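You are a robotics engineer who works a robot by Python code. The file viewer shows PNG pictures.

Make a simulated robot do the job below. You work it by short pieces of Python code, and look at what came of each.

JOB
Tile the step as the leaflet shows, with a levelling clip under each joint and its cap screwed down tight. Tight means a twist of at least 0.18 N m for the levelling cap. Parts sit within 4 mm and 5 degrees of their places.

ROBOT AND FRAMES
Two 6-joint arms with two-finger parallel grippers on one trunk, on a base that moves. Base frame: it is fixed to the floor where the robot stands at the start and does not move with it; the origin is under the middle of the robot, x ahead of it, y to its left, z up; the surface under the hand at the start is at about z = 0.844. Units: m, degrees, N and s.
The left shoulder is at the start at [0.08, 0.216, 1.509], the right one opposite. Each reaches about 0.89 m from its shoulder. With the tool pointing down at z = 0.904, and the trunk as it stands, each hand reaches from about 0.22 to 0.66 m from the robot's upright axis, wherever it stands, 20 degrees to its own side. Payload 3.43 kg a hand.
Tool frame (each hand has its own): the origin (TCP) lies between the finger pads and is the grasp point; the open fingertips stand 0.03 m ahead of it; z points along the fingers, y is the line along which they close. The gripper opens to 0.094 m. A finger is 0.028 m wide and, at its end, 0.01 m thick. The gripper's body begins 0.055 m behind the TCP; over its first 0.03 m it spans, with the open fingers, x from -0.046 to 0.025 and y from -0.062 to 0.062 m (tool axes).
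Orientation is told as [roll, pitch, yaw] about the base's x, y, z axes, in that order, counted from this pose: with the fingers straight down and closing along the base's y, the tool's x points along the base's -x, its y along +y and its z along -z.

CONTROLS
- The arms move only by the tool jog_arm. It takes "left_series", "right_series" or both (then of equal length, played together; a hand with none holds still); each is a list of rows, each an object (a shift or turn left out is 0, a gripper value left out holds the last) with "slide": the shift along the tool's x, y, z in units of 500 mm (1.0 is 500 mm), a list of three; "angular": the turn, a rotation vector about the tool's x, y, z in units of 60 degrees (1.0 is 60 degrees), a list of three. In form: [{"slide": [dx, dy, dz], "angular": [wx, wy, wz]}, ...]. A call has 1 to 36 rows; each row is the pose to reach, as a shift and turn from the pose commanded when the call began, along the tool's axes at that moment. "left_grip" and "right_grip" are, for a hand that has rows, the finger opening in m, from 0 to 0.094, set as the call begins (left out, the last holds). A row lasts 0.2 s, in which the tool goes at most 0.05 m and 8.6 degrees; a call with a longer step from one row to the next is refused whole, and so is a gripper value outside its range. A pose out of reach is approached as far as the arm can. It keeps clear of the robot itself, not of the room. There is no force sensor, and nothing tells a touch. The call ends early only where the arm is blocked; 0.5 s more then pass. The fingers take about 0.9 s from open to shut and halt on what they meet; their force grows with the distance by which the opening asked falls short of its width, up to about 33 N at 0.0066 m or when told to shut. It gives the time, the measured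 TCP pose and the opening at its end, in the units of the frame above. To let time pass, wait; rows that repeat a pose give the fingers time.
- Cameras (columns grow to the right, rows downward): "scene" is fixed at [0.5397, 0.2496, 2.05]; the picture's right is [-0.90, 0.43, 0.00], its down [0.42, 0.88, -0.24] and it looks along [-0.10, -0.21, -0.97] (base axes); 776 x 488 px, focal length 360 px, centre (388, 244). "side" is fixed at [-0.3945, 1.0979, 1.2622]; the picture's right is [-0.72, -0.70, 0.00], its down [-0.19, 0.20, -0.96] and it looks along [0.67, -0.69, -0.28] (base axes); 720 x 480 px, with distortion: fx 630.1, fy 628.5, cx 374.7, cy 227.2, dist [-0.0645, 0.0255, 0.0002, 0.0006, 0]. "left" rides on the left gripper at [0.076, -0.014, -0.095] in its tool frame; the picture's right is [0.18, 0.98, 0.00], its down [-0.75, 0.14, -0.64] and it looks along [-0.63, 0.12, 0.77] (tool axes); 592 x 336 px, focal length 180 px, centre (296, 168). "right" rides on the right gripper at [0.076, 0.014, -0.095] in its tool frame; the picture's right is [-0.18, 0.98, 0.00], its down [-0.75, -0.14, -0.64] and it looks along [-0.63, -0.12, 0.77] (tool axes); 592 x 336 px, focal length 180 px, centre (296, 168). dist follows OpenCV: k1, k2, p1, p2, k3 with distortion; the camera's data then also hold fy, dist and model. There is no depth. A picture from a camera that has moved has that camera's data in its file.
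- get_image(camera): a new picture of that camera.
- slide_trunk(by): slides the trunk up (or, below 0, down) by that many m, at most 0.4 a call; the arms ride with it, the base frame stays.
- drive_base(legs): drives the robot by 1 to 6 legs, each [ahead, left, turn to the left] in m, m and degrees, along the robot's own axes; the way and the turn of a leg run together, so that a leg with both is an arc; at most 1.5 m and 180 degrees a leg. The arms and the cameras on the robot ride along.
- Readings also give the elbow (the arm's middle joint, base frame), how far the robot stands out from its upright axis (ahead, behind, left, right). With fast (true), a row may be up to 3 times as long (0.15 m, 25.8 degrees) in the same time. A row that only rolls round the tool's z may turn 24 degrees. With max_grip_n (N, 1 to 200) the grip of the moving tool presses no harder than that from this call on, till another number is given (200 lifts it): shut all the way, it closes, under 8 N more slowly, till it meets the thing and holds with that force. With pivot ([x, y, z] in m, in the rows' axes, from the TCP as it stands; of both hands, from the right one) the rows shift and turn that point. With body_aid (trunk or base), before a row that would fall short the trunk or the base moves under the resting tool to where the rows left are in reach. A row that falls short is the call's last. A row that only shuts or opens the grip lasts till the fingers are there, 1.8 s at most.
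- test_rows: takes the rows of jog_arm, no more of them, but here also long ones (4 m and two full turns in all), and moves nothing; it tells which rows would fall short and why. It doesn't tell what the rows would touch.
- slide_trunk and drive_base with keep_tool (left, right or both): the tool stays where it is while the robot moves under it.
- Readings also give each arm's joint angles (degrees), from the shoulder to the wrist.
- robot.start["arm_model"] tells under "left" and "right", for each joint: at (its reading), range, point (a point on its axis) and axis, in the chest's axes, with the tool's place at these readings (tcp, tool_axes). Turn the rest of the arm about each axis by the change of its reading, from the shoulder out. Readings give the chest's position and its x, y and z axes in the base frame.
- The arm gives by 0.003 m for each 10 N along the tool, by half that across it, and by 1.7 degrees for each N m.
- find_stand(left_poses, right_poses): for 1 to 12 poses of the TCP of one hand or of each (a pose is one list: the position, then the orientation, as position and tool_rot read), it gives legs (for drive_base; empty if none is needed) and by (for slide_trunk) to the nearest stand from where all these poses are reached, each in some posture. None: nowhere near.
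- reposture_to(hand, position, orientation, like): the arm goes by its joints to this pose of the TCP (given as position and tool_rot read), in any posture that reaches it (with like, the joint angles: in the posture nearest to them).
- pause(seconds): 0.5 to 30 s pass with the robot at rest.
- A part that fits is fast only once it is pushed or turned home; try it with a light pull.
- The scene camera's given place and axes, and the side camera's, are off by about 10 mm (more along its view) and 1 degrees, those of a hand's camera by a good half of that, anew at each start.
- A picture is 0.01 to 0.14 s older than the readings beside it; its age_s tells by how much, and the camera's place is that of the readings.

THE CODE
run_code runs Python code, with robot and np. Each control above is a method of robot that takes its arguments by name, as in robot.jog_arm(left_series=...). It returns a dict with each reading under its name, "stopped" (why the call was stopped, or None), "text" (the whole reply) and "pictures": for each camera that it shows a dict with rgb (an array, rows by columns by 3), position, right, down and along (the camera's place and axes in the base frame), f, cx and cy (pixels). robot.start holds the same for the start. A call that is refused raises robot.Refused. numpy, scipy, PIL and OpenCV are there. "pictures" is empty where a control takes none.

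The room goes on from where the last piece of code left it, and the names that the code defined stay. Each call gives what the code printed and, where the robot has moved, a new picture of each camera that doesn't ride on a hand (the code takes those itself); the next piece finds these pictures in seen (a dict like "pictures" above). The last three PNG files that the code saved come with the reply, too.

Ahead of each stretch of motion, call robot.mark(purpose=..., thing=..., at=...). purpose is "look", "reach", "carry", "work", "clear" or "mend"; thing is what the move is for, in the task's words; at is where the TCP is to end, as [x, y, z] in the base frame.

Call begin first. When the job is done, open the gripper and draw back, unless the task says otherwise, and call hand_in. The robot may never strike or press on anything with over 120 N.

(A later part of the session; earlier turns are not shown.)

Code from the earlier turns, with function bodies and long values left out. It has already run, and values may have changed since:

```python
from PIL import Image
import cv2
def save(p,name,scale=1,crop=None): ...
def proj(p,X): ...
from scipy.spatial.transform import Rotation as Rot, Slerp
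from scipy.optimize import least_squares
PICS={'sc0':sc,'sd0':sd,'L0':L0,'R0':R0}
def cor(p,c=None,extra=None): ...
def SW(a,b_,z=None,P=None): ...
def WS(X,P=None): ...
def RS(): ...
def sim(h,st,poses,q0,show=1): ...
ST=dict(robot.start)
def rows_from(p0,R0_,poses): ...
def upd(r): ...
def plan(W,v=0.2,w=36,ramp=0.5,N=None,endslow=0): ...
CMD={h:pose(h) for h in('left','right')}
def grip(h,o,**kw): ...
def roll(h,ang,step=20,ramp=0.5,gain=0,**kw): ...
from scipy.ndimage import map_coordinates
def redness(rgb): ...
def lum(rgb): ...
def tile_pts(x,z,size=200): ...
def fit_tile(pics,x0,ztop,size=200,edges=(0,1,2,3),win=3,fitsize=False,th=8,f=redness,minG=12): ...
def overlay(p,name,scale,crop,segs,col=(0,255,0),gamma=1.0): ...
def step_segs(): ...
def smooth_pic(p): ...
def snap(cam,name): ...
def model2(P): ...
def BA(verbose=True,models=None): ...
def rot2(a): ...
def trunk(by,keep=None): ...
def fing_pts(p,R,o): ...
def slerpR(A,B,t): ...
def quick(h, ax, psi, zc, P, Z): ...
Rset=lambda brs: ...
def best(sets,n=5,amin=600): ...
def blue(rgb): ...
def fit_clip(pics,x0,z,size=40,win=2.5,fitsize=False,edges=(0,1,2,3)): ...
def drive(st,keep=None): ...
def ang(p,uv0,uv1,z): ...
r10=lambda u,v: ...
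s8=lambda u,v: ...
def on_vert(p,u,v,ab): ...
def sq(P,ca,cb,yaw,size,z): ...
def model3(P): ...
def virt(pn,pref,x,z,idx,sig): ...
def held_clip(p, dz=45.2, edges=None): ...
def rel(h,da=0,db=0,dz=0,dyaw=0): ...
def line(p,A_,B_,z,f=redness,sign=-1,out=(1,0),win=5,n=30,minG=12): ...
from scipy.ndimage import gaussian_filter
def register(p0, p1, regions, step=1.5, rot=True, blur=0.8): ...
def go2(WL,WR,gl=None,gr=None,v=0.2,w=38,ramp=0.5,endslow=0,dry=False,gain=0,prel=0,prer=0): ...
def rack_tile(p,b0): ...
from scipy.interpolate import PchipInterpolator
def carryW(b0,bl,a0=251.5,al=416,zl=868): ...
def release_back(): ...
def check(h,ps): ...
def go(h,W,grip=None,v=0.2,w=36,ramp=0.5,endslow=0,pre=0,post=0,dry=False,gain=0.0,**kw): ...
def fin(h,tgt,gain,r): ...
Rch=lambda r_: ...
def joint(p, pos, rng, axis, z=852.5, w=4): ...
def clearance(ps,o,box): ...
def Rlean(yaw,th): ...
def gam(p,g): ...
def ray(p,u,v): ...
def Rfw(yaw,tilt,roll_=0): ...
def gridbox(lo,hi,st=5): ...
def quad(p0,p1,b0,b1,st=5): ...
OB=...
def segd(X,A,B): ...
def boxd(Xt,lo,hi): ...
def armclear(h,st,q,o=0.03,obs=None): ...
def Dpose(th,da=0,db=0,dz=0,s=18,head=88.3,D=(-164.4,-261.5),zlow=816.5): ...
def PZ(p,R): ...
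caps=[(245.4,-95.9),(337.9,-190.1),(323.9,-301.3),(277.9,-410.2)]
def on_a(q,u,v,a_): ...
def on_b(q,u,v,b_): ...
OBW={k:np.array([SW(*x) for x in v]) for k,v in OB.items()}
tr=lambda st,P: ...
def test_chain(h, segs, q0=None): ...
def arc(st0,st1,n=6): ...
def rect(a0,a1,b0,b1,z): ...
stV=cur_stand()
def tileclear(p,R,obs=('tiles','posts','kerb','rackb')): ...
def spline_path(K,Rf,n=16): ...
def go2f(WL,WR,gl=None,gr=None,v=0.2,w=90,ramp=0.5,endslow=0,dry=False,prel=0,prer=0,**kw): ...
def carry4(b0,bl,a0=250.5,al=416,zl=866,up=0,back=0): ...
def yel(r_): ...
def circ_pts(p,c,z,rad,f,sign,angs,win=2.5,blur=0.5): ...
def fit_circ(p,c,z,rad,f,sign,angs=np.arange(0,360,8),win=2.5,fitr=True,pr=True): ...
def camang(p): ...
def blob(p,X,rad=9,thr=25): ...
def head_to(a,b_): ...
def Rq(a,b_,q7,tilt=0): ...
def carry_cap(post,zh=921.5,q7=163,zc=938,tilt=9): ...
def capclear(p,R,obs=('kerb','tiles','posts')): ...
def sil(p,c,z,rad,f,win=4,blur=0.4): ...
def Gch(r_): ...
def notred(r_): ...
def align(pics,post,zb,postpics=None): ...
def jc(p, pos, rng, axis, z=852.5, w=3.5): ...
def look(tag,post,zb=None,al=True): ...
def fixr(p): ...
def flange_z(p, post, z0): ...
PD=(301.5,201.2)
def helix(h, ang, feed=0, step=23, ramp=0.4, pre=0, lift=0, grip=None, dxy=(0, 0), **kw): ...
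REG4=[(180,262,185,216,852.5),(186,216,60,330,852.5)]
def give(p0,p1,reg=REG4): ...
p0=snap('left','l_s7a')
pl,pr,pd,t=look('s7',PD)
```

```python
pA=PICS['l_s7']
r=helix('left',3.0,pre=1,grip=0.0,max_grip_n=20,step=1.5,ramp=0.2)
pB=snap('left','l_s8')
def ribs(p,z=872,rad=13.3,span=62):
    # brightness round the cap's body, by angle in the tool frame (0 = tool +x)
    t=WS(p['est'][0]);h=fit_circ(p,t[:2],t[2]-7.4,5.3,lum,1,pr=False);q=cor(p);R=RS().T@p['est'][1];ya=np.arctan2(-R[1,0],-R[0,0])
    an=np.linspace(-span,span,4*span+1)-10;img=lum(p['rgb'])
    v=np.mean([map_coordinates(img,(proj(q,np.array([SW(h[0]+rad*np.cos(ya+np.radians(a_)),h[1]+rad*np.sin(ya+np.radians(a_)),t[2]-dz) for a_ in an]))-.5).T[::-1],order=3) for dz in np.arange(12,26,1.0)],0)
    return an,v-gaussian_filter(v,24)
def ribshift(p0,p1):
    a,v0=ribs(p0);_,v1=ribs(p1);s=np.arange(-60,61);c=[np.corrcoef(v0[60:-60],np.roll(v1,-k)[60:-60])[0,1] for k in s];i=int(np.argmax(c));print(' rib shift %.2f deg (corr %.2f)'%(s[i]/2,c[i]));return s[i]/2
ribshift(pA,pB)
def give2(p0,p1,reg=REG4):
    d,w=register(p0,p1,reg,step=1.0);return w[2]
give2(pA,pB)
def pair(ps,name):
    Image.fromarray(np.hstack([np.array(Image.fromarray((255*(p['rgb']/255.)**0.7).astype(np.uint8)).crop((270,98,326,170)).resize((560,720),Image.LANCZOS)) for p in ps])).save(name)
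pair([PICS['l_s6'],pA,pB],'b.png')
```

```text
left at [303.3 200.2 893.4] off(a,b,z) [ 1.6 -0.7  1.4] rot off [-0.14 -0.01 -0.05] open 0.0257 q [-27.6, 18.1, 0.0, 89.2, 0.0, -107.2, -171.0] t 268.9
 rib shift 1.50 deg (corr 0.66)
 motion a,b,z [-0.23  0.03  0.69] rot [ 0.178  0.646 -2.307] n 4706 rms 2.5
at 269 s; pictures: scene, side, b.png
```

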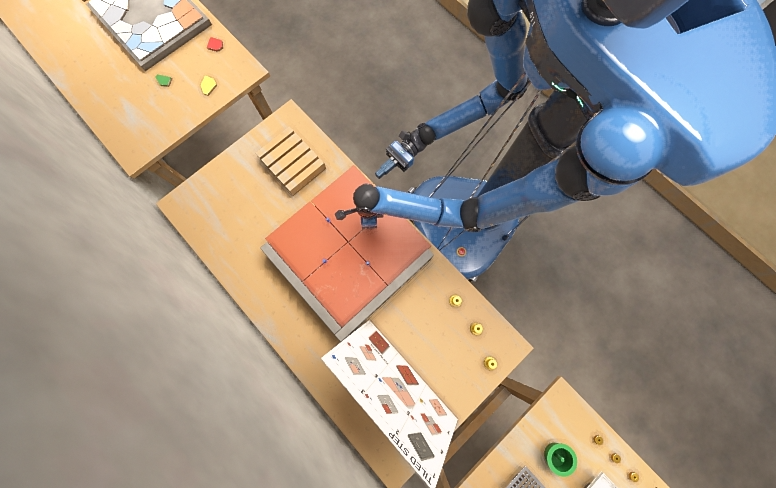

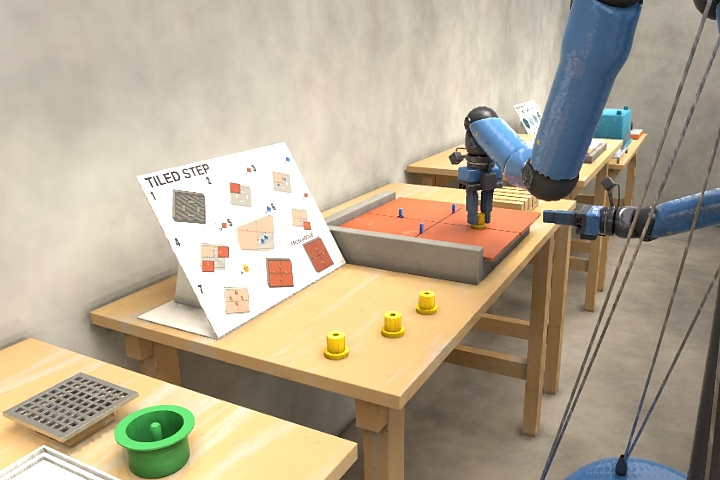

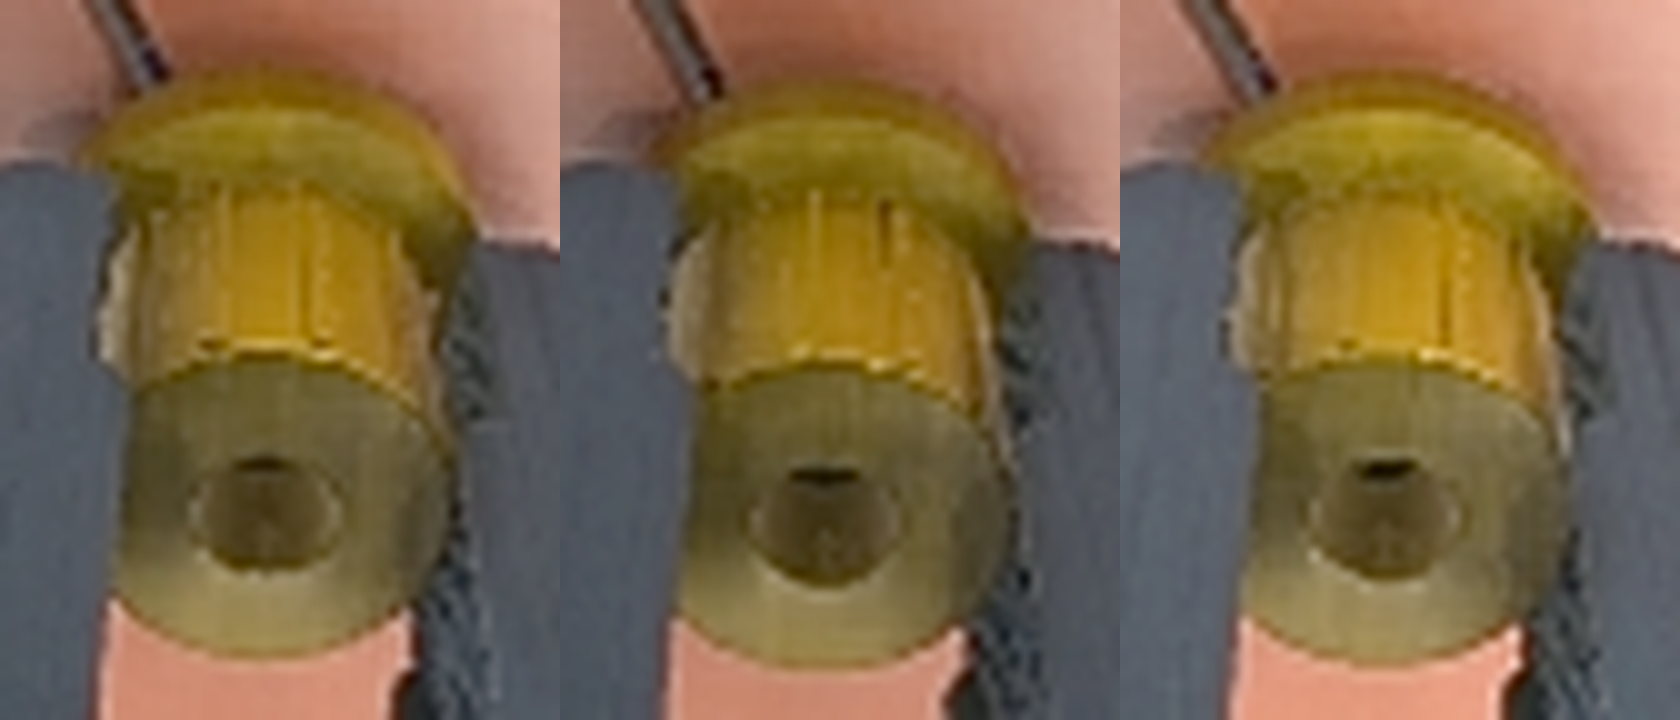

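```python
r=grip('left',0.038)
pC=snap('left','l_s9')
give2(pB,pC)
def yaw_only(p0,p1,reg,step=1.0,blur=0.8):
    # rigid motion with the tilt taken as unchanged
    q0=cor(p0);I0=gaussian_filter(lum(p0['rgb']),blur);I1=gaussian_filter(lum(p1['rgb']),blur)
    X=np.array([SW(a,b_,z) for a0,a1,b0,b1,z in reg for a in np.arange(a0,a1,step) for b_ in np.arange(b0,b1,step)]);u0=proj(q0,X)
    ok=(u0[:,0]>12)&(u0[:,0]<580)&(u0[:,1]>12)&(u0[:,1]<170)&~((np.abs(u0[:,0]-300)<85+np.maximum(0,u0[:,1]-120)*0.5)&(u0[:,1]>85))
    X=X[ok];I0=I0-gaussian_filter(I0,6);I1=I1-gaussian_filter(I1,6);v0=map_coordinates(I0,(u0[ok]-.5).T[::-1],order=1);t0=p0['est'][0]
    y0=np.degrees(Rot.from_matrix(p1['est'][1]@p0['est'][1].T).as_rotvec())[2]
    def f(y):
        Rr=Rot.from_rotvec(np.radians([y[5],y[6],y[3]])).as_matrix();u=proj(q0,(X-t0-y[:3]/1000)@Rr+t0)
        return np.r_[map_coordinates(I1,(u-.5).T[::-1],order=1,mode='nearest')*(1+y[4]/100)-v0,y[5:7]*150,y[:3]*10]
    s=least_squares(f,[0,0,0,y0,0,0,0],loss='soft_l1',f_scale=4,jac='3-point');print(' yaw %.3f shift'%s.x[3],s.x[:3].round(2),'tilt',s.x[5:].round(2),'n',len(X),'rms %.1f'%np.std(s.fun));return s.x[3]
REG=[(0,402,193,210,852.5),(193,210,0,402,852.5)]
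yaw_only(pB,pC,REG);yaw_only(pA,pB,REG);yaw_only(PICS['l_s6'],pA,REG)
save(pC,'a.png',2)
```

```text
left at [303.3 200.3 892.9] off(a,b,z) [ 1.6 -0.6  0.9] rot off [-0.06 -0.08 -0.15] open 0.0375 q [-27.6, 18.1, 0.0, 89.1, 0.0, -107.1, -171.1] t 269.7
 motion a,b,z [ 0.44 -0.15 -0.45] rot [-0.194 -0.285 -0.358] n 4881 rms 2.9
 yaw -0.293 shift [-0.1  -0.03 -0.36] tilt [0. 0.] n 3730 rms 3.5
 yaw -2.411 shift [-0.42  0.13 -0.13] tilt [0.02 0.01] n 3627 rms 3.0
 yaw -0.116 shift [ 0.53 -0.06 -2.02] tilt [0.01 0.02] n 3601 rms 2.9
at 270 s; pictures: scene, side, a.png
```

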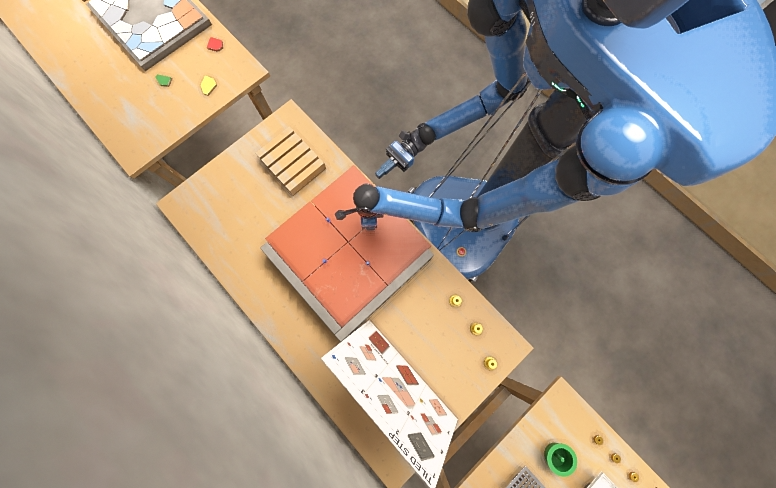

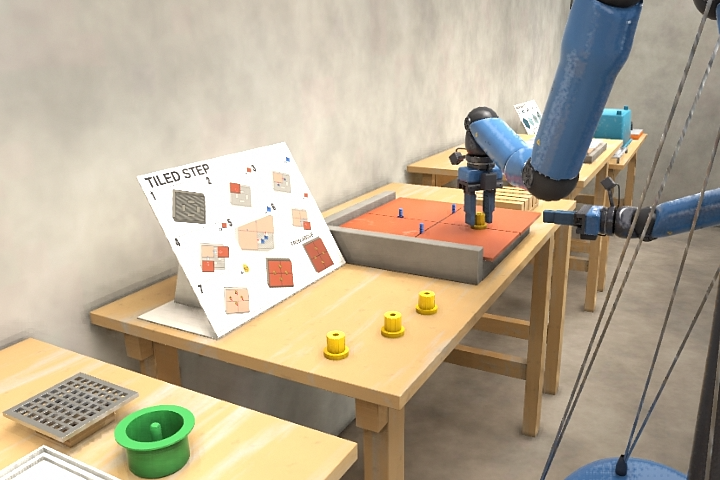

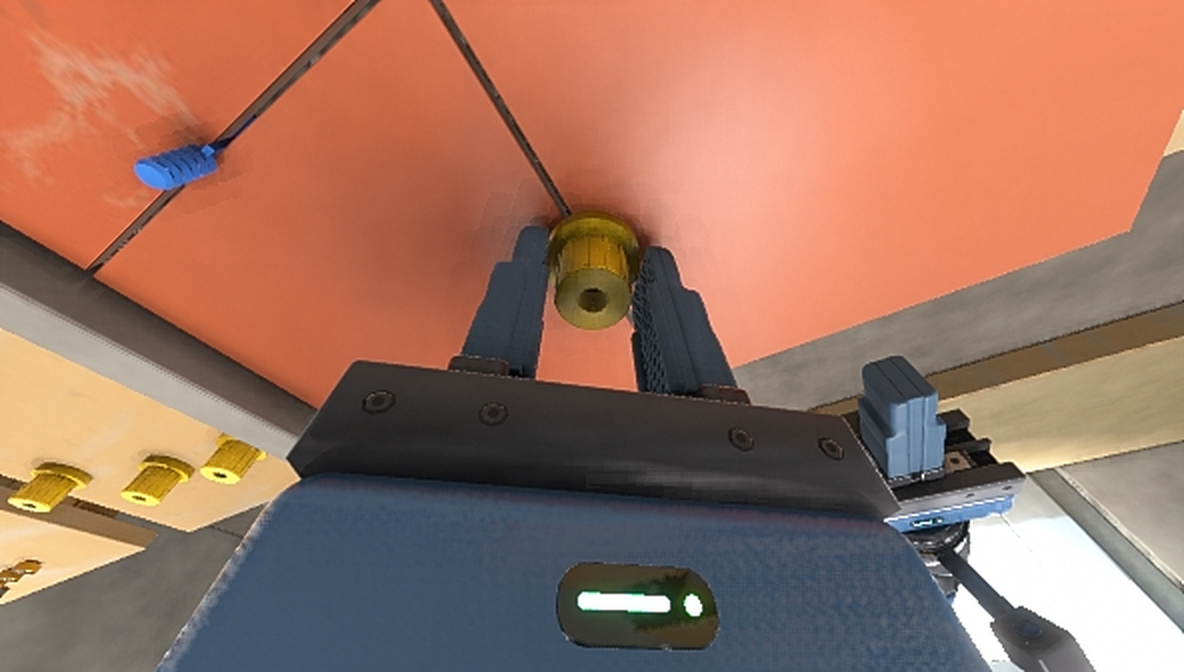

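```python
r=helix('left',-30,step=12,ramp=0.3)
r=grip('left',0.0,max_grip_n=24)
p0=snap('left','l_s10')
r=helix('left',22,step=5,ramp=0.3)
p1=snap('left','l_s11')
ribshift(p0,p1)
y=yaw_only(p0,p1,REG)
jc(p1,200.5,(215,265),'b');jc(p1,201.4,(120,190),'a')
pair([p0,p1],'b.png')
pr=fixr(snap('right','r_s11'));save(pr,'a.png',6,crop=(150,55,320,175))
```

```text
left at [303.1 200.4 893. ] off(a,b,z) [ 1.4 -0.5  1. ] rot off [-0.11 -0.08  0.05] open 0.0375 q [-27.5, 18.2, 0.0, 89.0, 0.0, -107.1, -140.8] t 270.9
left at [303.  199.9 893. ] off(a,b,z) [ 1.3 -1.   1. ] rot off [0.   0.   0.25] open 0.0265 q [-27.5, 18.3, 0.0, 88.8, 0.0, -107.1, -140.8] t 272.5
left at [303.1 200.1 893.2] off(a,b,z) [ 1.4 -0.8  1.2] rot off [0.   0.   0.15] open 0.0266 q [-27.6, 18.3, 0.0, 88.8, 0.0, -107.1, -162.8] t 274.0
 rib shift 22.50 deg (corr 0.44)
 yaw -22.141 shift [-0.6   0.73 -5.13] tilt [-0.  0.] n 693 rms 4.1
  joint b at 200.22 (width 3.41) over (215, 265)
  joint a at 201.55 (width 2.86) over (120, 190)
at 274 s; pictures: scene, side, b.png, a.png
```

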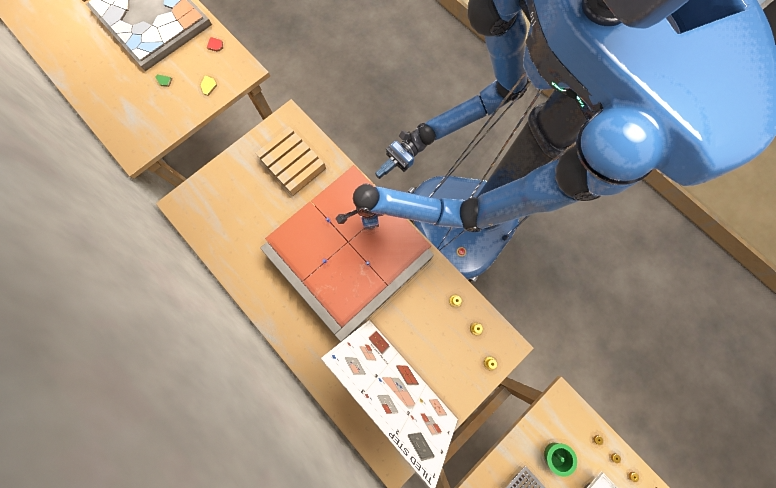

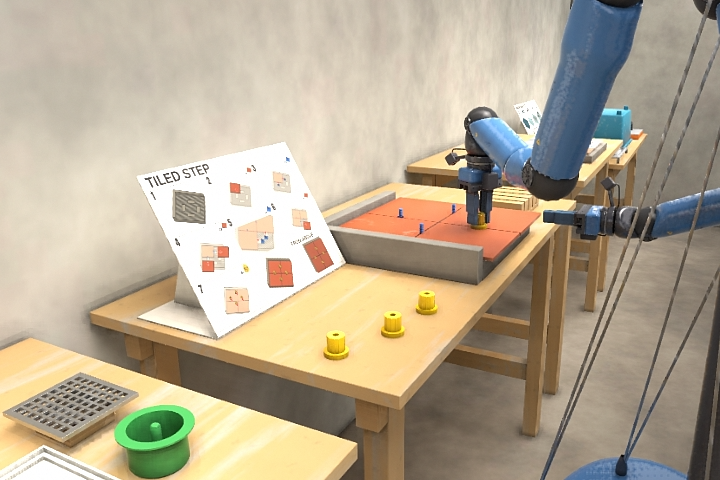

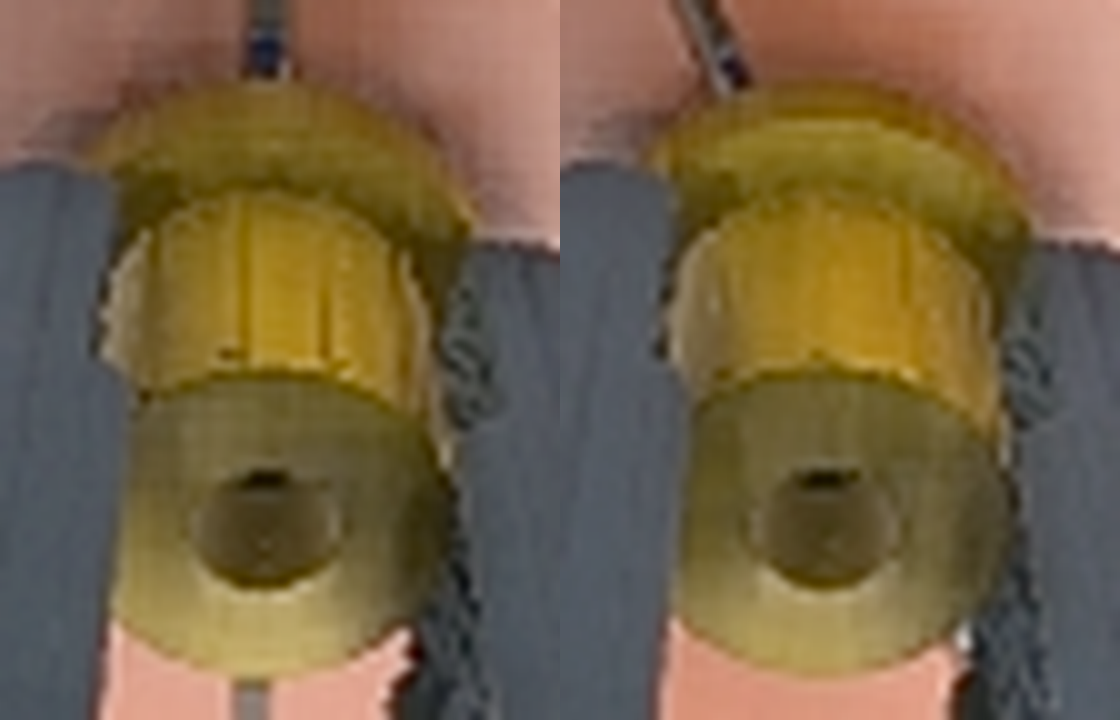

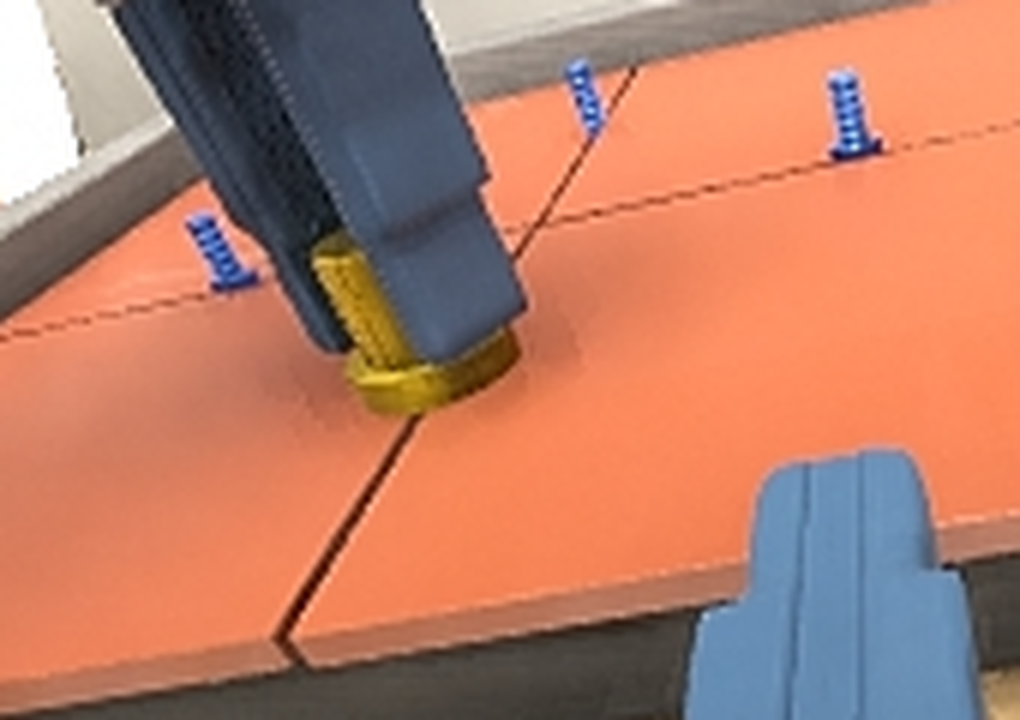

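```python
r=grip('left',0.05)
p2=snap('left','l_s12')
yaw_only(p1,p2,REG);give2(p1,p2)
# compare with the unloaded wrist at the earlier stop (commanded 8 degrees further on)
yaw_only(pC,p2,REG);yaw_only(pC,p1,REG)
t=WS(p2['est'][0]);print(t)
save(p2,'a.png',7,crop=(235,80,355,190))
```

```text
left at [303.  200.3 892.8] off(a,b,z) [ 1.3 -0.6  0.8] rot off [0.   0.   0.15] open 0.0495 q [-27.5, 18.3, 0.0, 88.8, 0.0, -107.0, -162.8] t 274.7
 yaw -0.114 shift [ 0.11 -0.06 -0.51] tilt [-0.01 -0.  ] n 3097 rms 2.5
 motion a,b,z [ 1.13 -0.47 -0.39] rot [-0.838 -1.067 -0.305] n 3966 rms 2.3
 yaw 8.288 shift [ 0.68 -0.1  -0.2 ] tilt [-0.03 -0.01] n 3732 rms 6.0
 yaw 8.407 shift [ 0.58 -0.06  0.38] tilt [-0.03 -0.01] n 3732 rms 6.0
[302.7753 200.7706 893.1996]
at 275 s; pictures: scene, side, a.png
```

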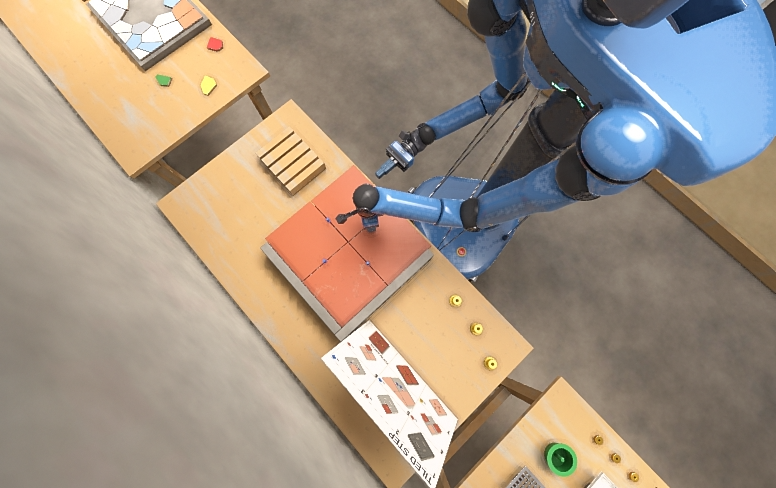

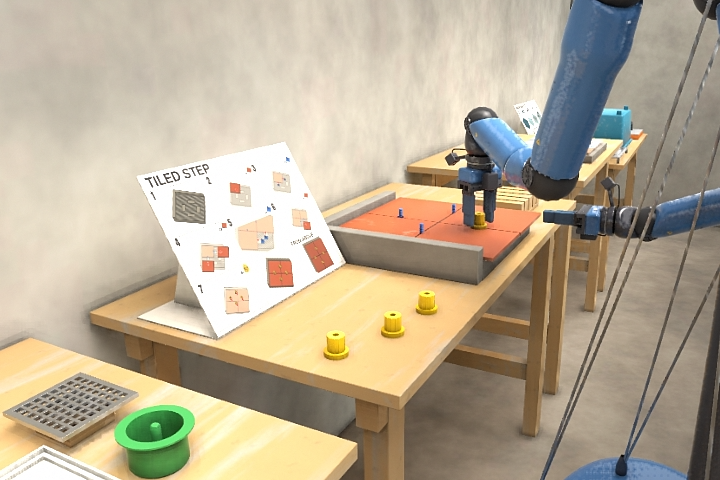

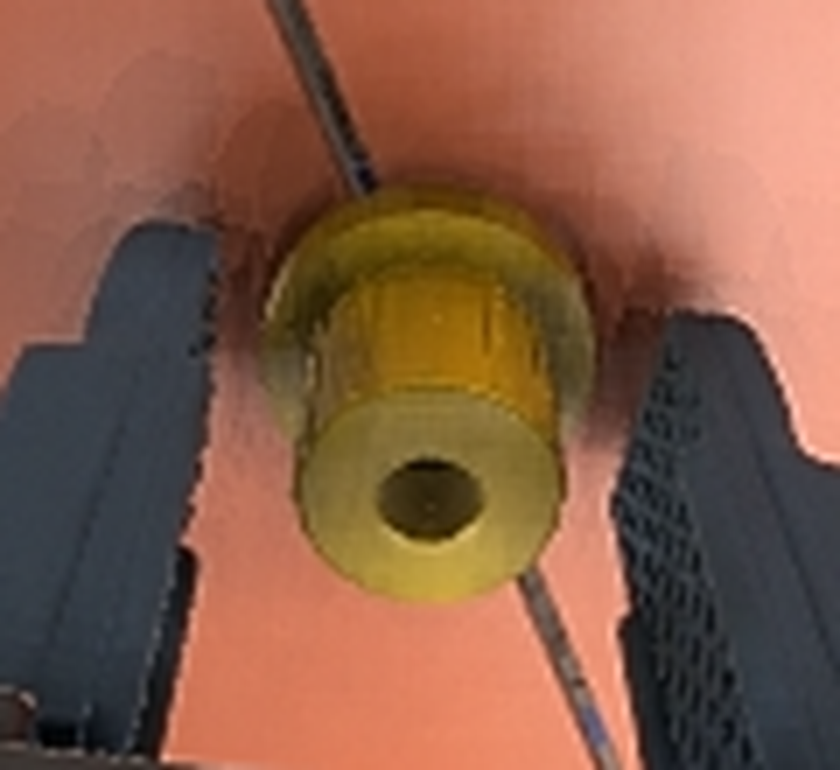

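```python
def unwrap(p,zt=None,span=75,rad=13.6):
    t=WS(p['est'][0]);zt=zt or t[2]-7.4
    h=fit_circ(p,t[:2],zt,5.3,lum,1,pr=False);q=cor(p);ca=camang(p)
    an=np.arange(100,200,0.25) if span is None else ca+np.arange(-span,span,0.25)
    zs=zt-np.arange(-1,29,0.25);img=lum(p['rgb'])
    U=np.array([map_coordinates(img,(proj(q,np.array([SW(h[0]+rad*np.cos(np.radians(a_)),h[1]+rad*np.sin(np.radians(a_)),z) for a_ in an]))-.5).T[::-1],order=3) for z in zs])
    return an,U
rows=[]
for nm,p in [('s6',PICS['l_s6']),('s7',pA),('s8',pB),('s9',pC),('s10',p0),('s11',p1),('s12',p2)]:
    an,U=unwrap(p,zt=886.2);A=np.arange(80,260,0.25);an=(an-80)%360+80
    V=U-gaussian_filter(U,(0,30));V=np.array([np.interp(A,an,v,left=0,right=0) for v in V])
    im=np.clip(128+V*9,0,255).astype(np.uint8);im=cv2.resize(im,(1440,120));cv2.putText(im,nm,(5,25),0,0.8,255,2);rows.append(im)
im=np.vstack(rows);im=np.vstack([im,np.full((30,1440),255,np.uint8)])
for a_ in range(80,260,10): cv2.putText(im,str(a_),((a_-80)*8,im.shape[0]-6),0,0.5,0,1);im[-30:-20,(a_-80)*8]=0
Image.fromarray(im).save('a.png')
```

```text
at 275 s; pictures: a.png
```

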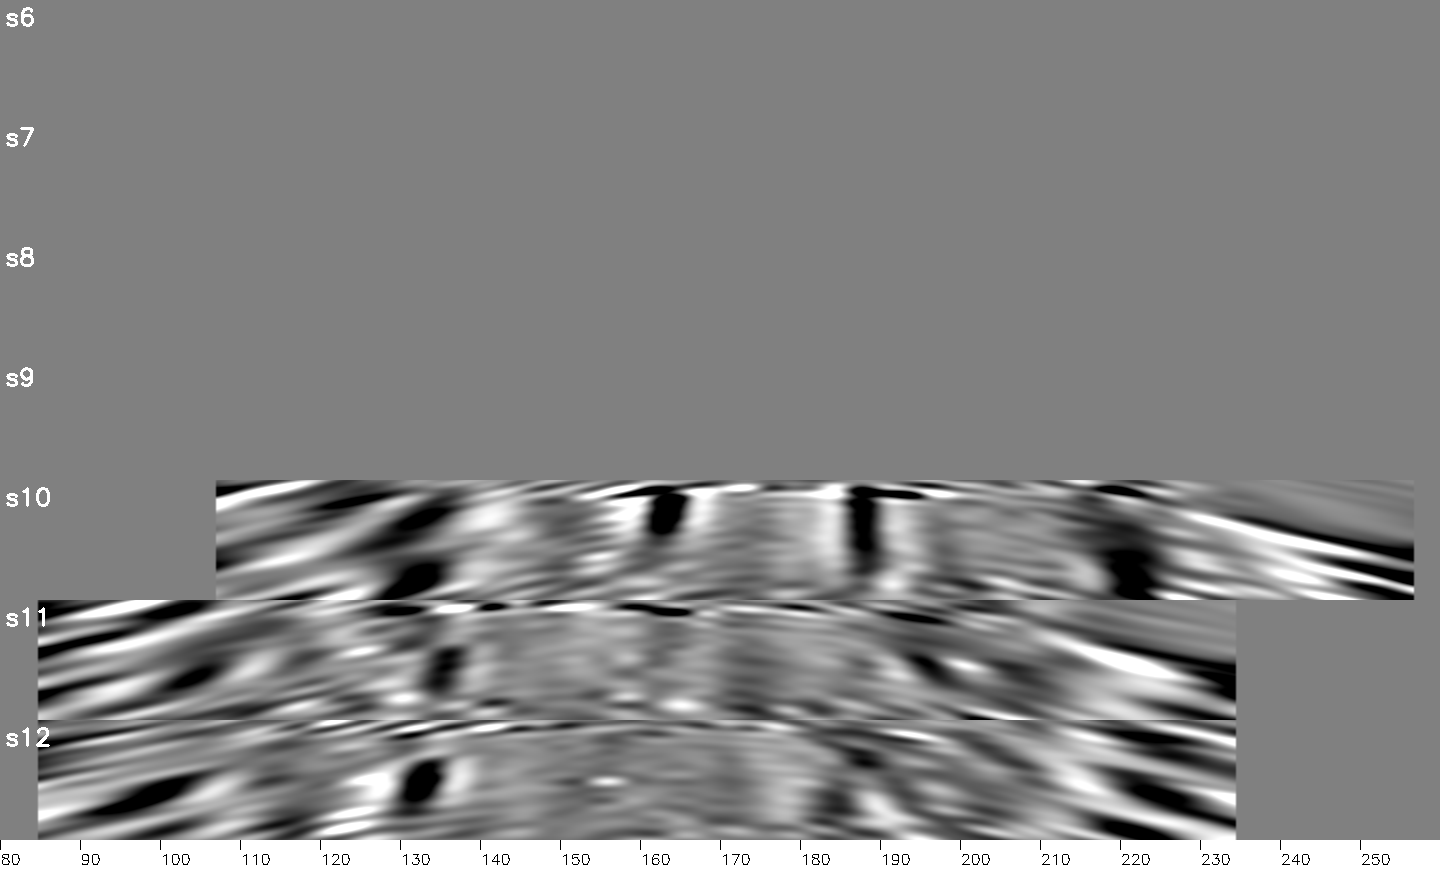

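```python
r=grip('left',0.0,max_grip_n=200)
p3=snap('left','l_s13')
r=helix('left',8,step=4,ramp=0.2)
p4=snap('left','l_s14')
yaw_only(p3,p4,REG);yaw_only(pC,p4,REG);yaw_only(p2,p3,REG)
jc(p4,200.5,(215,265),'b');jc(p4,201.4,(120,190),'a')
def ribplot(items,zt,name):
    rows=[]
    for nm,p in items:
        an,U=unwrap(p,zt=zt);c0=camang(items[0][1]);A=c0+np.arange(-90,90,0.25);an=an-360*np.round((an.mean()-c0)/360)
        V=U-gaussian_filter(U,(0,30));V=np.array([np.interp(A,an,v,left=0,right=0) for v in V])
        im=np.clip(128+V*9,0,255).astype(np.uint8);im=cv2.resize(im,(1440,120));cv2.putText(im,nm,(5,25),0,0.8,255,2);rows.append(im)
    im=np.vstack(rows+[np.full((30,1440),255,np.uint8)])
    for a_ in range(int(A[0]//10+1)*10,int(A[-1]),10): x_=int((a_-A[0])*8);cv2.putText(im,str(a_),(x_,im.shape[0]-6),0,0.5,0,1);im[-30:-20,x_]=0
    Image.fromarray(im).save(name)
ribplot([('s6',PICS['l_s6']),('s7',pA),('s8',pB),('s9',pC),('s10',p0),('s11',p1),('s12',p2),('s13',p3),('s14',p4)],886.2,'a.png')
```

```text
left at [302.9 200.3 893. ] off(a,b,z) [ 1.2 -0.6  1. ] rot off [0.   0.   0.15] open 0.0264 q [-27.6, 18.2, 0.0, 88.9, 0.0, -107.1, -162.8] t 275.9
left at [303.4 199.9 893. ] off(a,b,z) [ 1.7 -1.   1. ] rot off [-0.14 -0.01 -0.05] open 0.0254 q [-27.5, 18.1, 0.0, 89.1, 0.0, -107.1, -171.0] t 276.8
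 yaw -8.125 shift [-0.48  0.16 -0.67] tilt [0.01 0.01] n 3110 rms 4.0
 yaw 0.178 shift [ 0.21 -0.07 -0.12] tilt [-0.02  0.  ] n 3732 rms 2.5
 yaw 0.001 shift [0.04 0.03 0.36] tilt [-0.04 -0.01] n 3099 rms 2.0
  joint b at 200.10 (width 3.37) over (215, 265)
  joint a at 201.39 (width 2.89) over (120, 190)
at 277 s; pictures: scene, side, a.png
```

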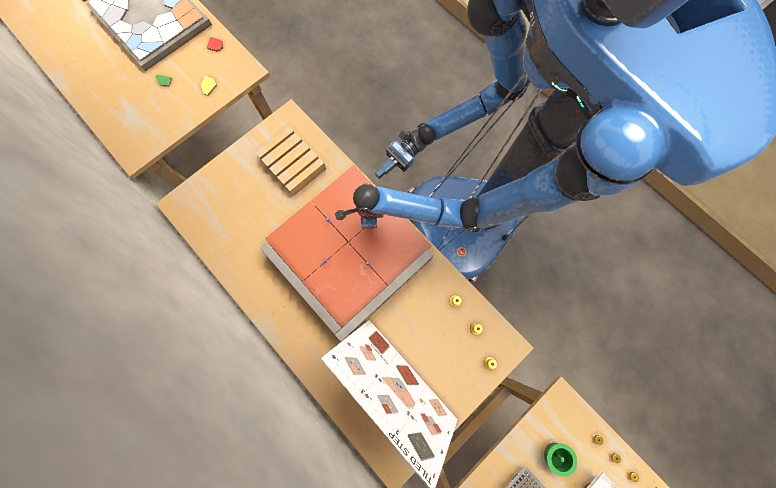

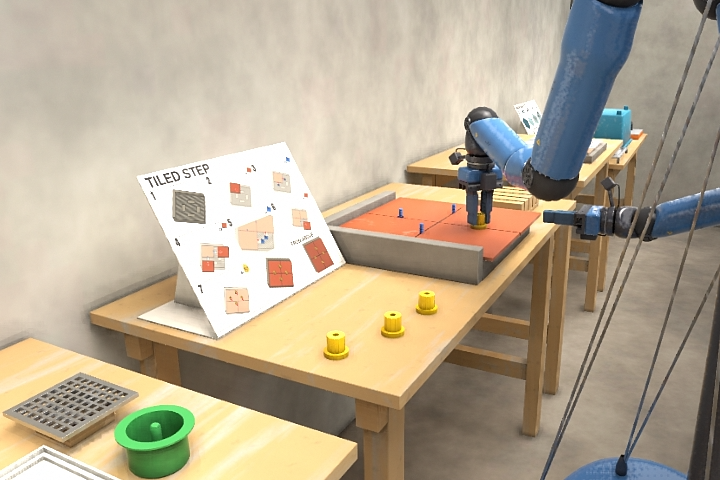

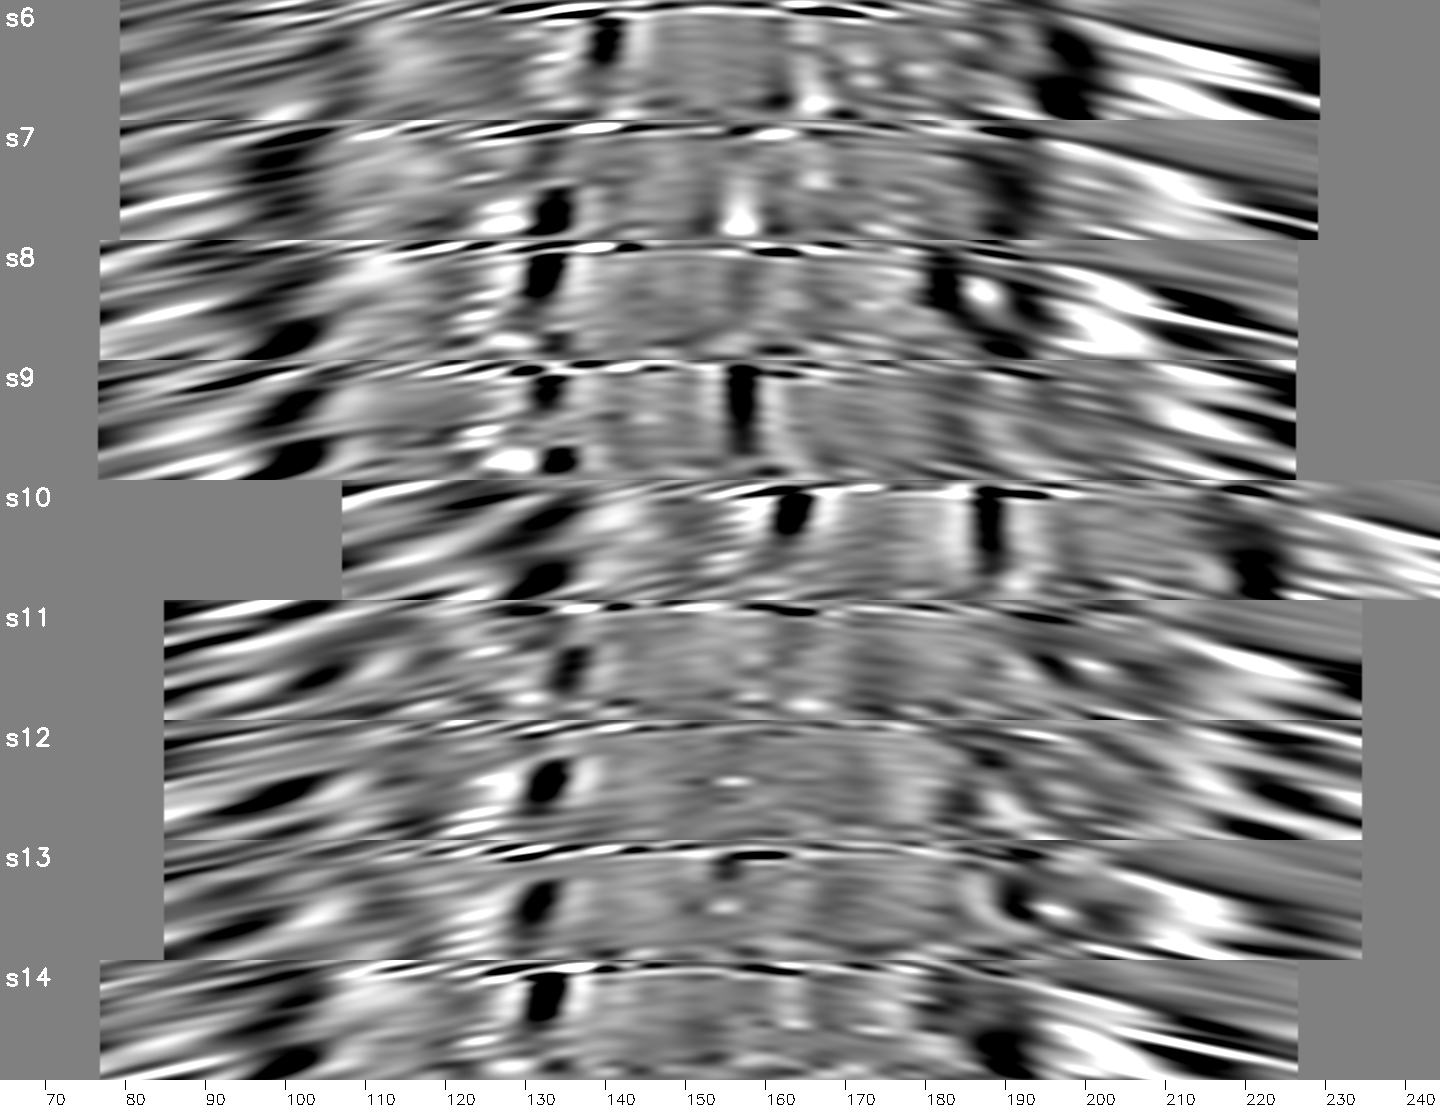

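```python
for nm in('s7a','s10','s12','s14','s3'):
    p=PICS['l_'+nm];t=WS(p['est'][0]);print(nm,'cam dir',round(camang(p)),'tcp',t.round(1))
    e1=line(p,(235,199.0),(275,199.0),852.5,f=Rch,out=(0,1),win=3);e2=line(p,(235,202.2),(275,202.2),852.5,f=Rch,out=(0,-1),win=3)
    z0=885.7 if nm!='s3' else 897
    for z in(z0,z0+2): h=fit_circ(p,t[:2],z,5.3,lum,1,pr=False);print('   z',z,'hole',h.round(2),'hole-joint %.2f'%(h[1]-(e1+e2)/2))
pd=PICS['d_s7']
for c in caps[1:]: print('table cap flange z (side)',round(flange_z(pd,c,801),2))
save(PICS['r_s11'],'a.png',16,crop=(195,100,250,135))
```

```text
s7a cam dir 131 tcp [301.5 199.9 895.1]
 line b =198.57 at 255 slope -0.05 deg n=30 sd 0.05
 line b =201.98 at 255 slope 0.55 deg n=30 sd 0.18
   z 885.7 hole [302.02 199.72   5.36] hole-joint -0.55
   z 887.7 hole [301.11 200.77   5.26] hole-joint 0.49
s10 cam dir -178 tcp [302.7 200.4 893.2]
 line b =198.53 at 255 slope -0.09 deg n=30 sd 0.09
 line b =201.91 at 255 slope 0.38 deg n=30 sd 0.15
   z 885.7 hole [304.41 200.47   5.35] hole-joint 0.25
   z 887.7 hole [302.98 200.43   5.25] hole-joint 0.21
s12 cam dir 160 tcp [302.8 200.8 893.2]
 line b =198.22 at 255 slope -0.38 deg n=30 sd 0.47
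 line b =201.81 at 255 slope 0.17 deg n=30 sd 0.05
   z 885.7 hole [304.62 199.98   5.39] hole-joint -0.03
   z 887.7 hole [303.27 200.48   5.29] hole-joint 0.47
s14 cam dir 152 tcp [303.1 200.3 892.7]
 line b =198.28 at 255 slope -0.38 deg n=30 sd 0.04
 line b =201.84 at 255 slope 0.04 deg n=30 sd 0.05
   z 885.7 hole [304.   199.76   5.28] hole-joint -0.30
   z 887.7 hole [302.74 200.44   5.18] hole-joint 0.38
s3 cam dir 131 tcp [299.9 200.8 905.5]
 line b =199.09 at 255 slope -0.11 deg n=30 sd 0.05
 line b =202.00 at 255 slope 0.13 deg n=30 sd 0.08
   z 897 hole [301.52 201.09   5.27] hole-joint 0.54
   z 899 hole [300.58 202.14   5.17] hole-joint 1.59
table cap flange z (side) 800.47
table cap flange z (side) 800.39
table cap flange z (side) 800.53
at 277 s; pictures: a.png
```

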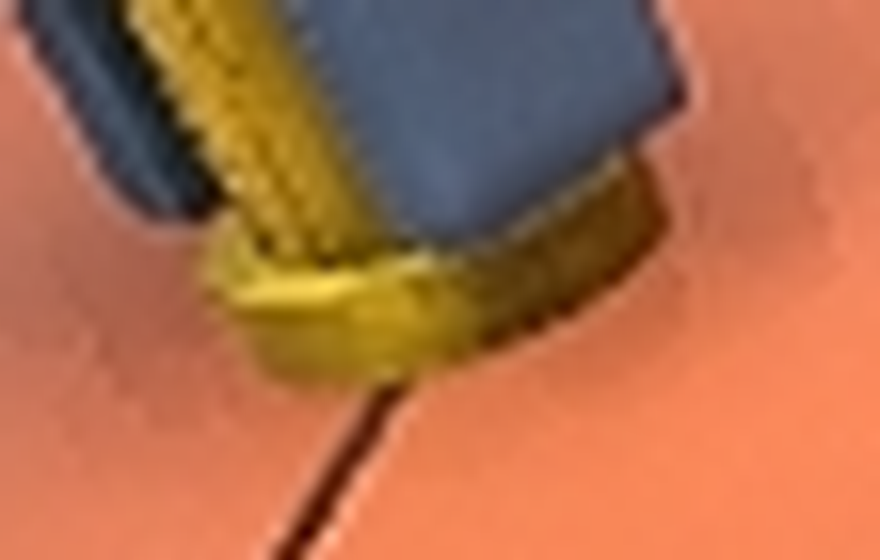

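```python
def to_cap(c,zg=841.5,q1=169,zc=934):
    t=WS(CMD['left'][0]);R=RS().T@CMD['left'][1];q0=np.degrees(np.arctan2(-R[1,0],-R[0,0]))-head_to(*t[:2]);q0=(q0+180)%360-180
    c=np.array(c);d=c-t[:2];L=np.linalg.norm(d);u=d/L
    K=[(*t,q0,0),(*t[:2],t[2]+24,q0+8,0),(*(t[:2]+u*45),zc,q0+55,7),(*(t[:2]+d*0.5),zc,(q0+q1)/2-5,10),(*(c-u*70),zc-10,q1-75,8),(*(c-u*6),885,q1-15,1),(*c,zg,q1,0)]
    f=PchipInterpolator(np.arange(len(K)),np.array(K,float))
    return [(SW(*k[:3]),Rq(k[0],k[1],k[3],k[4])) for k in f(np.linspace(0,len(K)-1,25))[1:]]
def gof(h,W,grip=None,v=0.22,w=105,ramp=0.5,endslow=0,pre=0,dry=False,**kw):
    s0=CMD[h];ps=[s0]*pre+plan([s0]+list(W),v,w,ramp,endslow=endslow);rows=rows_from(*s0,ps)
    t=robot.test_rows(**{h+'_series':rows})['text']
    if dry: print(len(rows),t);return ps
    assert t.startswith('every'),t
    a={h+'_series':rows}
    if grip is not None: a[h+'_grip']=grip
    r=upd(robot.jog_arm(**a,fast=True,**kw));fin(h,ps[-1],0,r);return r
def capcloud(c,zb): return np.array([[c[0]+r_*np.cos(a_),c[1]+r_*np.sin(a_),z] for a_ in np.linspace(0,6.28,24) for r_,z in((20,zb+8),(14,zb+16),(14,zb+25),(14,zb+33))])
def setcaps(on_table,on_posts):
    OB['caps']=np.vstack([capcloud(c,801) for c in on_table]+[capcloud(c,854.5) for c in on_posts]);OBW['caps']=np.array([SW(*x) for x in OB['caps']])
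OB['tiles']=quad((0,852.5),(403,852.5),0,404,8);OBW['tiles']=np.array([SW(*x) for x in OB['tiles']])
setcaps(caps[1:],[(303,200.5)])
W=to_cap((337.7,-190.7))
ps=gof('left',W,pre=1,endslow=0.5,dry=True);ql=sim('left',stV,ps,ST['left_joint angles'],show=2)
print([min(armclear('left',stV,q_,0.05,obs=['kerb','caps','posts','leaflet']).values())[0] for q_ in ql])
print([round(np.degrees(Rot.from_matrix(a[1].T@b[1]).magnitude())) for a,b in zip(ps[:-1],ps[1:])])
```

```text
25 every row is in reach
0 [302. 201. 892.] [ -27.   18.   88.    0. -107. -171.] err 0.0 elb [0.21 0.15 1.04] wr [0.49 0.   1.1 ]
2 [302. 199. 919.] [ -27.   19.   92.    0. -111. -160.] err 0.0 elb [0.22 0.15 1.04] wr [0.49 0.   1.12]
4 [305. 163. 933.] [ -24.   12.  105.    0. -110. -123.] err 0.0 elb [0.18 0.17 1.03] wr [0.46 0.04 1.14]
6 [309. 119. 934.] [ -20.    6.  113.    0. -110.  -87.] err 0.0 elb [0.15 0.19 1.02] wr [0.43 0.09 1.14]
8 [314.  69. 934.] [ -15.    0.  119.    0. -110.  -52.] err 0.0 elb [0.12 0.21 1.01] wr [0.4  0.13 1.14]
10 [318.  21. 934.] [  -9.   -4.  124.    0. -110.  -18.] err 0.0 elb [0.09 0.21 1.01] wr [0.38 0.17 1.14]
12 [322. -23. 933.] [  -2.   -8.  128.   -0. -110.   16.] err 0.0 elb [0.06 0.22 1.01] wr [0.36 0.21 1.14]
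14 [326. -66. 931.] [   5.  -11.  130.   -0. -110.   49.] err 0.0 elb [0.05 0.21 1.01] wr [0.34 0.24 1.13]
16 [ 330. -106.  926.] [  13.  -13.  131.   -0. -110.   82.] err 0.0 elb [0.04 0.21 1.01] wr [0.33 0.27 1.13]
18 [ 333. -144.  916.] [  20.  -13.  129.   -0. -110.  114.] err 0.0 elb [0.04 0.2  1.01] wr [0.32 0.31 1.12]
20 [ 337. -179.  894.] [  28.  -12.  124.   -0. -111.  147.] err 0.0 elb [0.05 0.2  1.01] wr [0.32 0.34 1.1 ]
22 [ 338. -190.  852.] [  30.  -12.  117.   -0. -105.  168.] err 0.0 elb [0.05 0.2  1.01] wr [0.32 0.35 1.06]
24 [ 338. -191.  842.] [  30.  -12.  115.   -0. -103.  169.] err 0.0 elb [0.05 0.2  1.01] wr [0.32 0.36 1.05]
[0, 0, 1, 11, 17, 21, 42, 73, 65, 38, 29, 28, 27, 28, 29, 38, 60, 68, 55, 43, 29, 8, 0, 0, 0]
[1, 11, 20, 20, 20, 20, 20, 20, 20, 20, 20, 20, 20, 20, 20, 20, 20, 20, 20, 19, 16, 8, 1, 0]
at 277 s; pictures: scene, side
```

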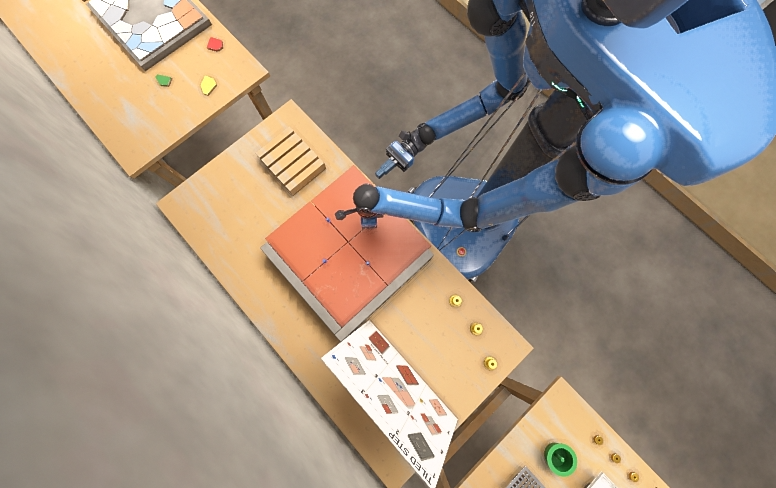

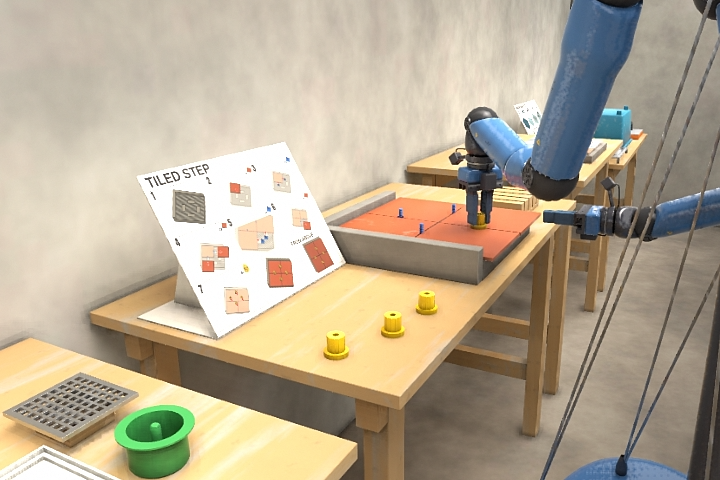

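```python
def to_cap(c,zg=841.5,q1=169,zc=934):
    t=WS(CMD['left'][0]);R=RS().T@CMD['left'][1];q0=np.degrees(np.arctan2(-R[1,0],-R[0,0]))-head_to(*t[:2]);q0=(q0+180)%360-180
    c=np.array(c);d=c-t[:2];L=np.linalg.norm(d);u=d/L;dh=head_to(*c)-head_to(*t[:2]);qz=min(q1-45,q0+335-dh)
    K=[(*t,q0,0),(*t[:2],t[2]+26,q0+8,0),(*(t[:2]+u*45),zc,q0+50,7),(*(t[:2]+d*0.48),zc,(q0+qz)/2+5,10),(*(c-u*85),zc-12,qz-45,7),(*(c-u*30),900,qz,0),(*(c-u*1),872,q1-12,0),(*c,zg,q1,0)]
    f=PchipInterpolator(np.arange(len(K)),np.array(K,float))
    return [(SW(*k[:3]),Rq(k[0],k[1],k[3],k[4])) for k in f(np.linspace(0,len(K)-1,29))[1:]]
C2=(337.7,-190.7);W=to_cap(C2)
ps=gof('left',W,pre=1,endslow=0.5,dry=True);ql=sim('left',stV,ps,ST['left_joint angles'],show=0)
print([min(armclear('left',stV,q_,0.05,obs=['kerb','caps','posts','leaflet']).values())[0] for q_ in ql],ql[:,5].round())
print([np.round(np.array(r_['angular'])*60).astype(int).tolist() for r_ in rows_from(*CMD['left'],ps)][-10:],[WS(p).round().astype(int).tolist() for p,R in ps[-7:]])
robot.mark(purpose='reach',thing='levelling cap',at=SW(*C2,841.5).tolist())
r=gof('left',W,grip=0.05,pre=1,endslow=0.5)
pl=snap('left','l_c2');t=WS(pl['est'][0]);h=fit_circ(pl,t[:2],834.2,5.3,lum,1,win=3.5)
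def inhand(p,h):
    R=RS().T@p['est'][1];t=WS(p['est'][0]);d=np.array([-(h[0]-t[0]),-(h[1]-t[1]),0]);o=R.T@d;print('tcp',t.round(1),'cap in tool x,y',o[:2].round(2));return o
o=inhand(pl,h);save(pl,'a.png',7,crop=(235,80,355,190))
```

```text
25 every row is in reach
[0, 0, 3, 12, 18, 24, 49, 65, 51, 33, 27, 26, 26, 25, 29, 47, 59, 47, 35, 27, 18, 6, 0, 0, 0] [-107. -108. -111. -111. -110. -110. -110. -110. -110. -110. -110. -110. -110. -110. -110. -111. -112. -114. -114. -112. -111. -108. -105. -103. -103.]
[[-23, -6, -270], [-21, -8, -290], [-10, -5, -311], [-1, 0, -331], [0, 0, -351], [0, 0, -371], [0, 0, -386], [0, 0, -396], [0, 0, -397], [0, 0, -398]] [[335, -162, 899], [336, -174, 891], [337, -184, 882], [338, -190, 870], [338, -191, 852], [338, -191, 843], [338, -191, 842]]
left at [ 337.9 -189.4  842.5] off(a,b,z) [0.2 1.3 1. ] rot off [-0.   -0.1  -0.06] open 0.0506 q [30.1, -12.3, 0.0, 115.7, -0.1, -103.2, 168.9] t 282.6
 circle z=834.2 [ 338.42 -190.51    5.3 ] n 45 sd 0.23
tcp [ 338.3 -189.3  843.3] cap in tool x,y [-0.19 -1.22]
at 283 s; pictures: scene, side, a.png
```

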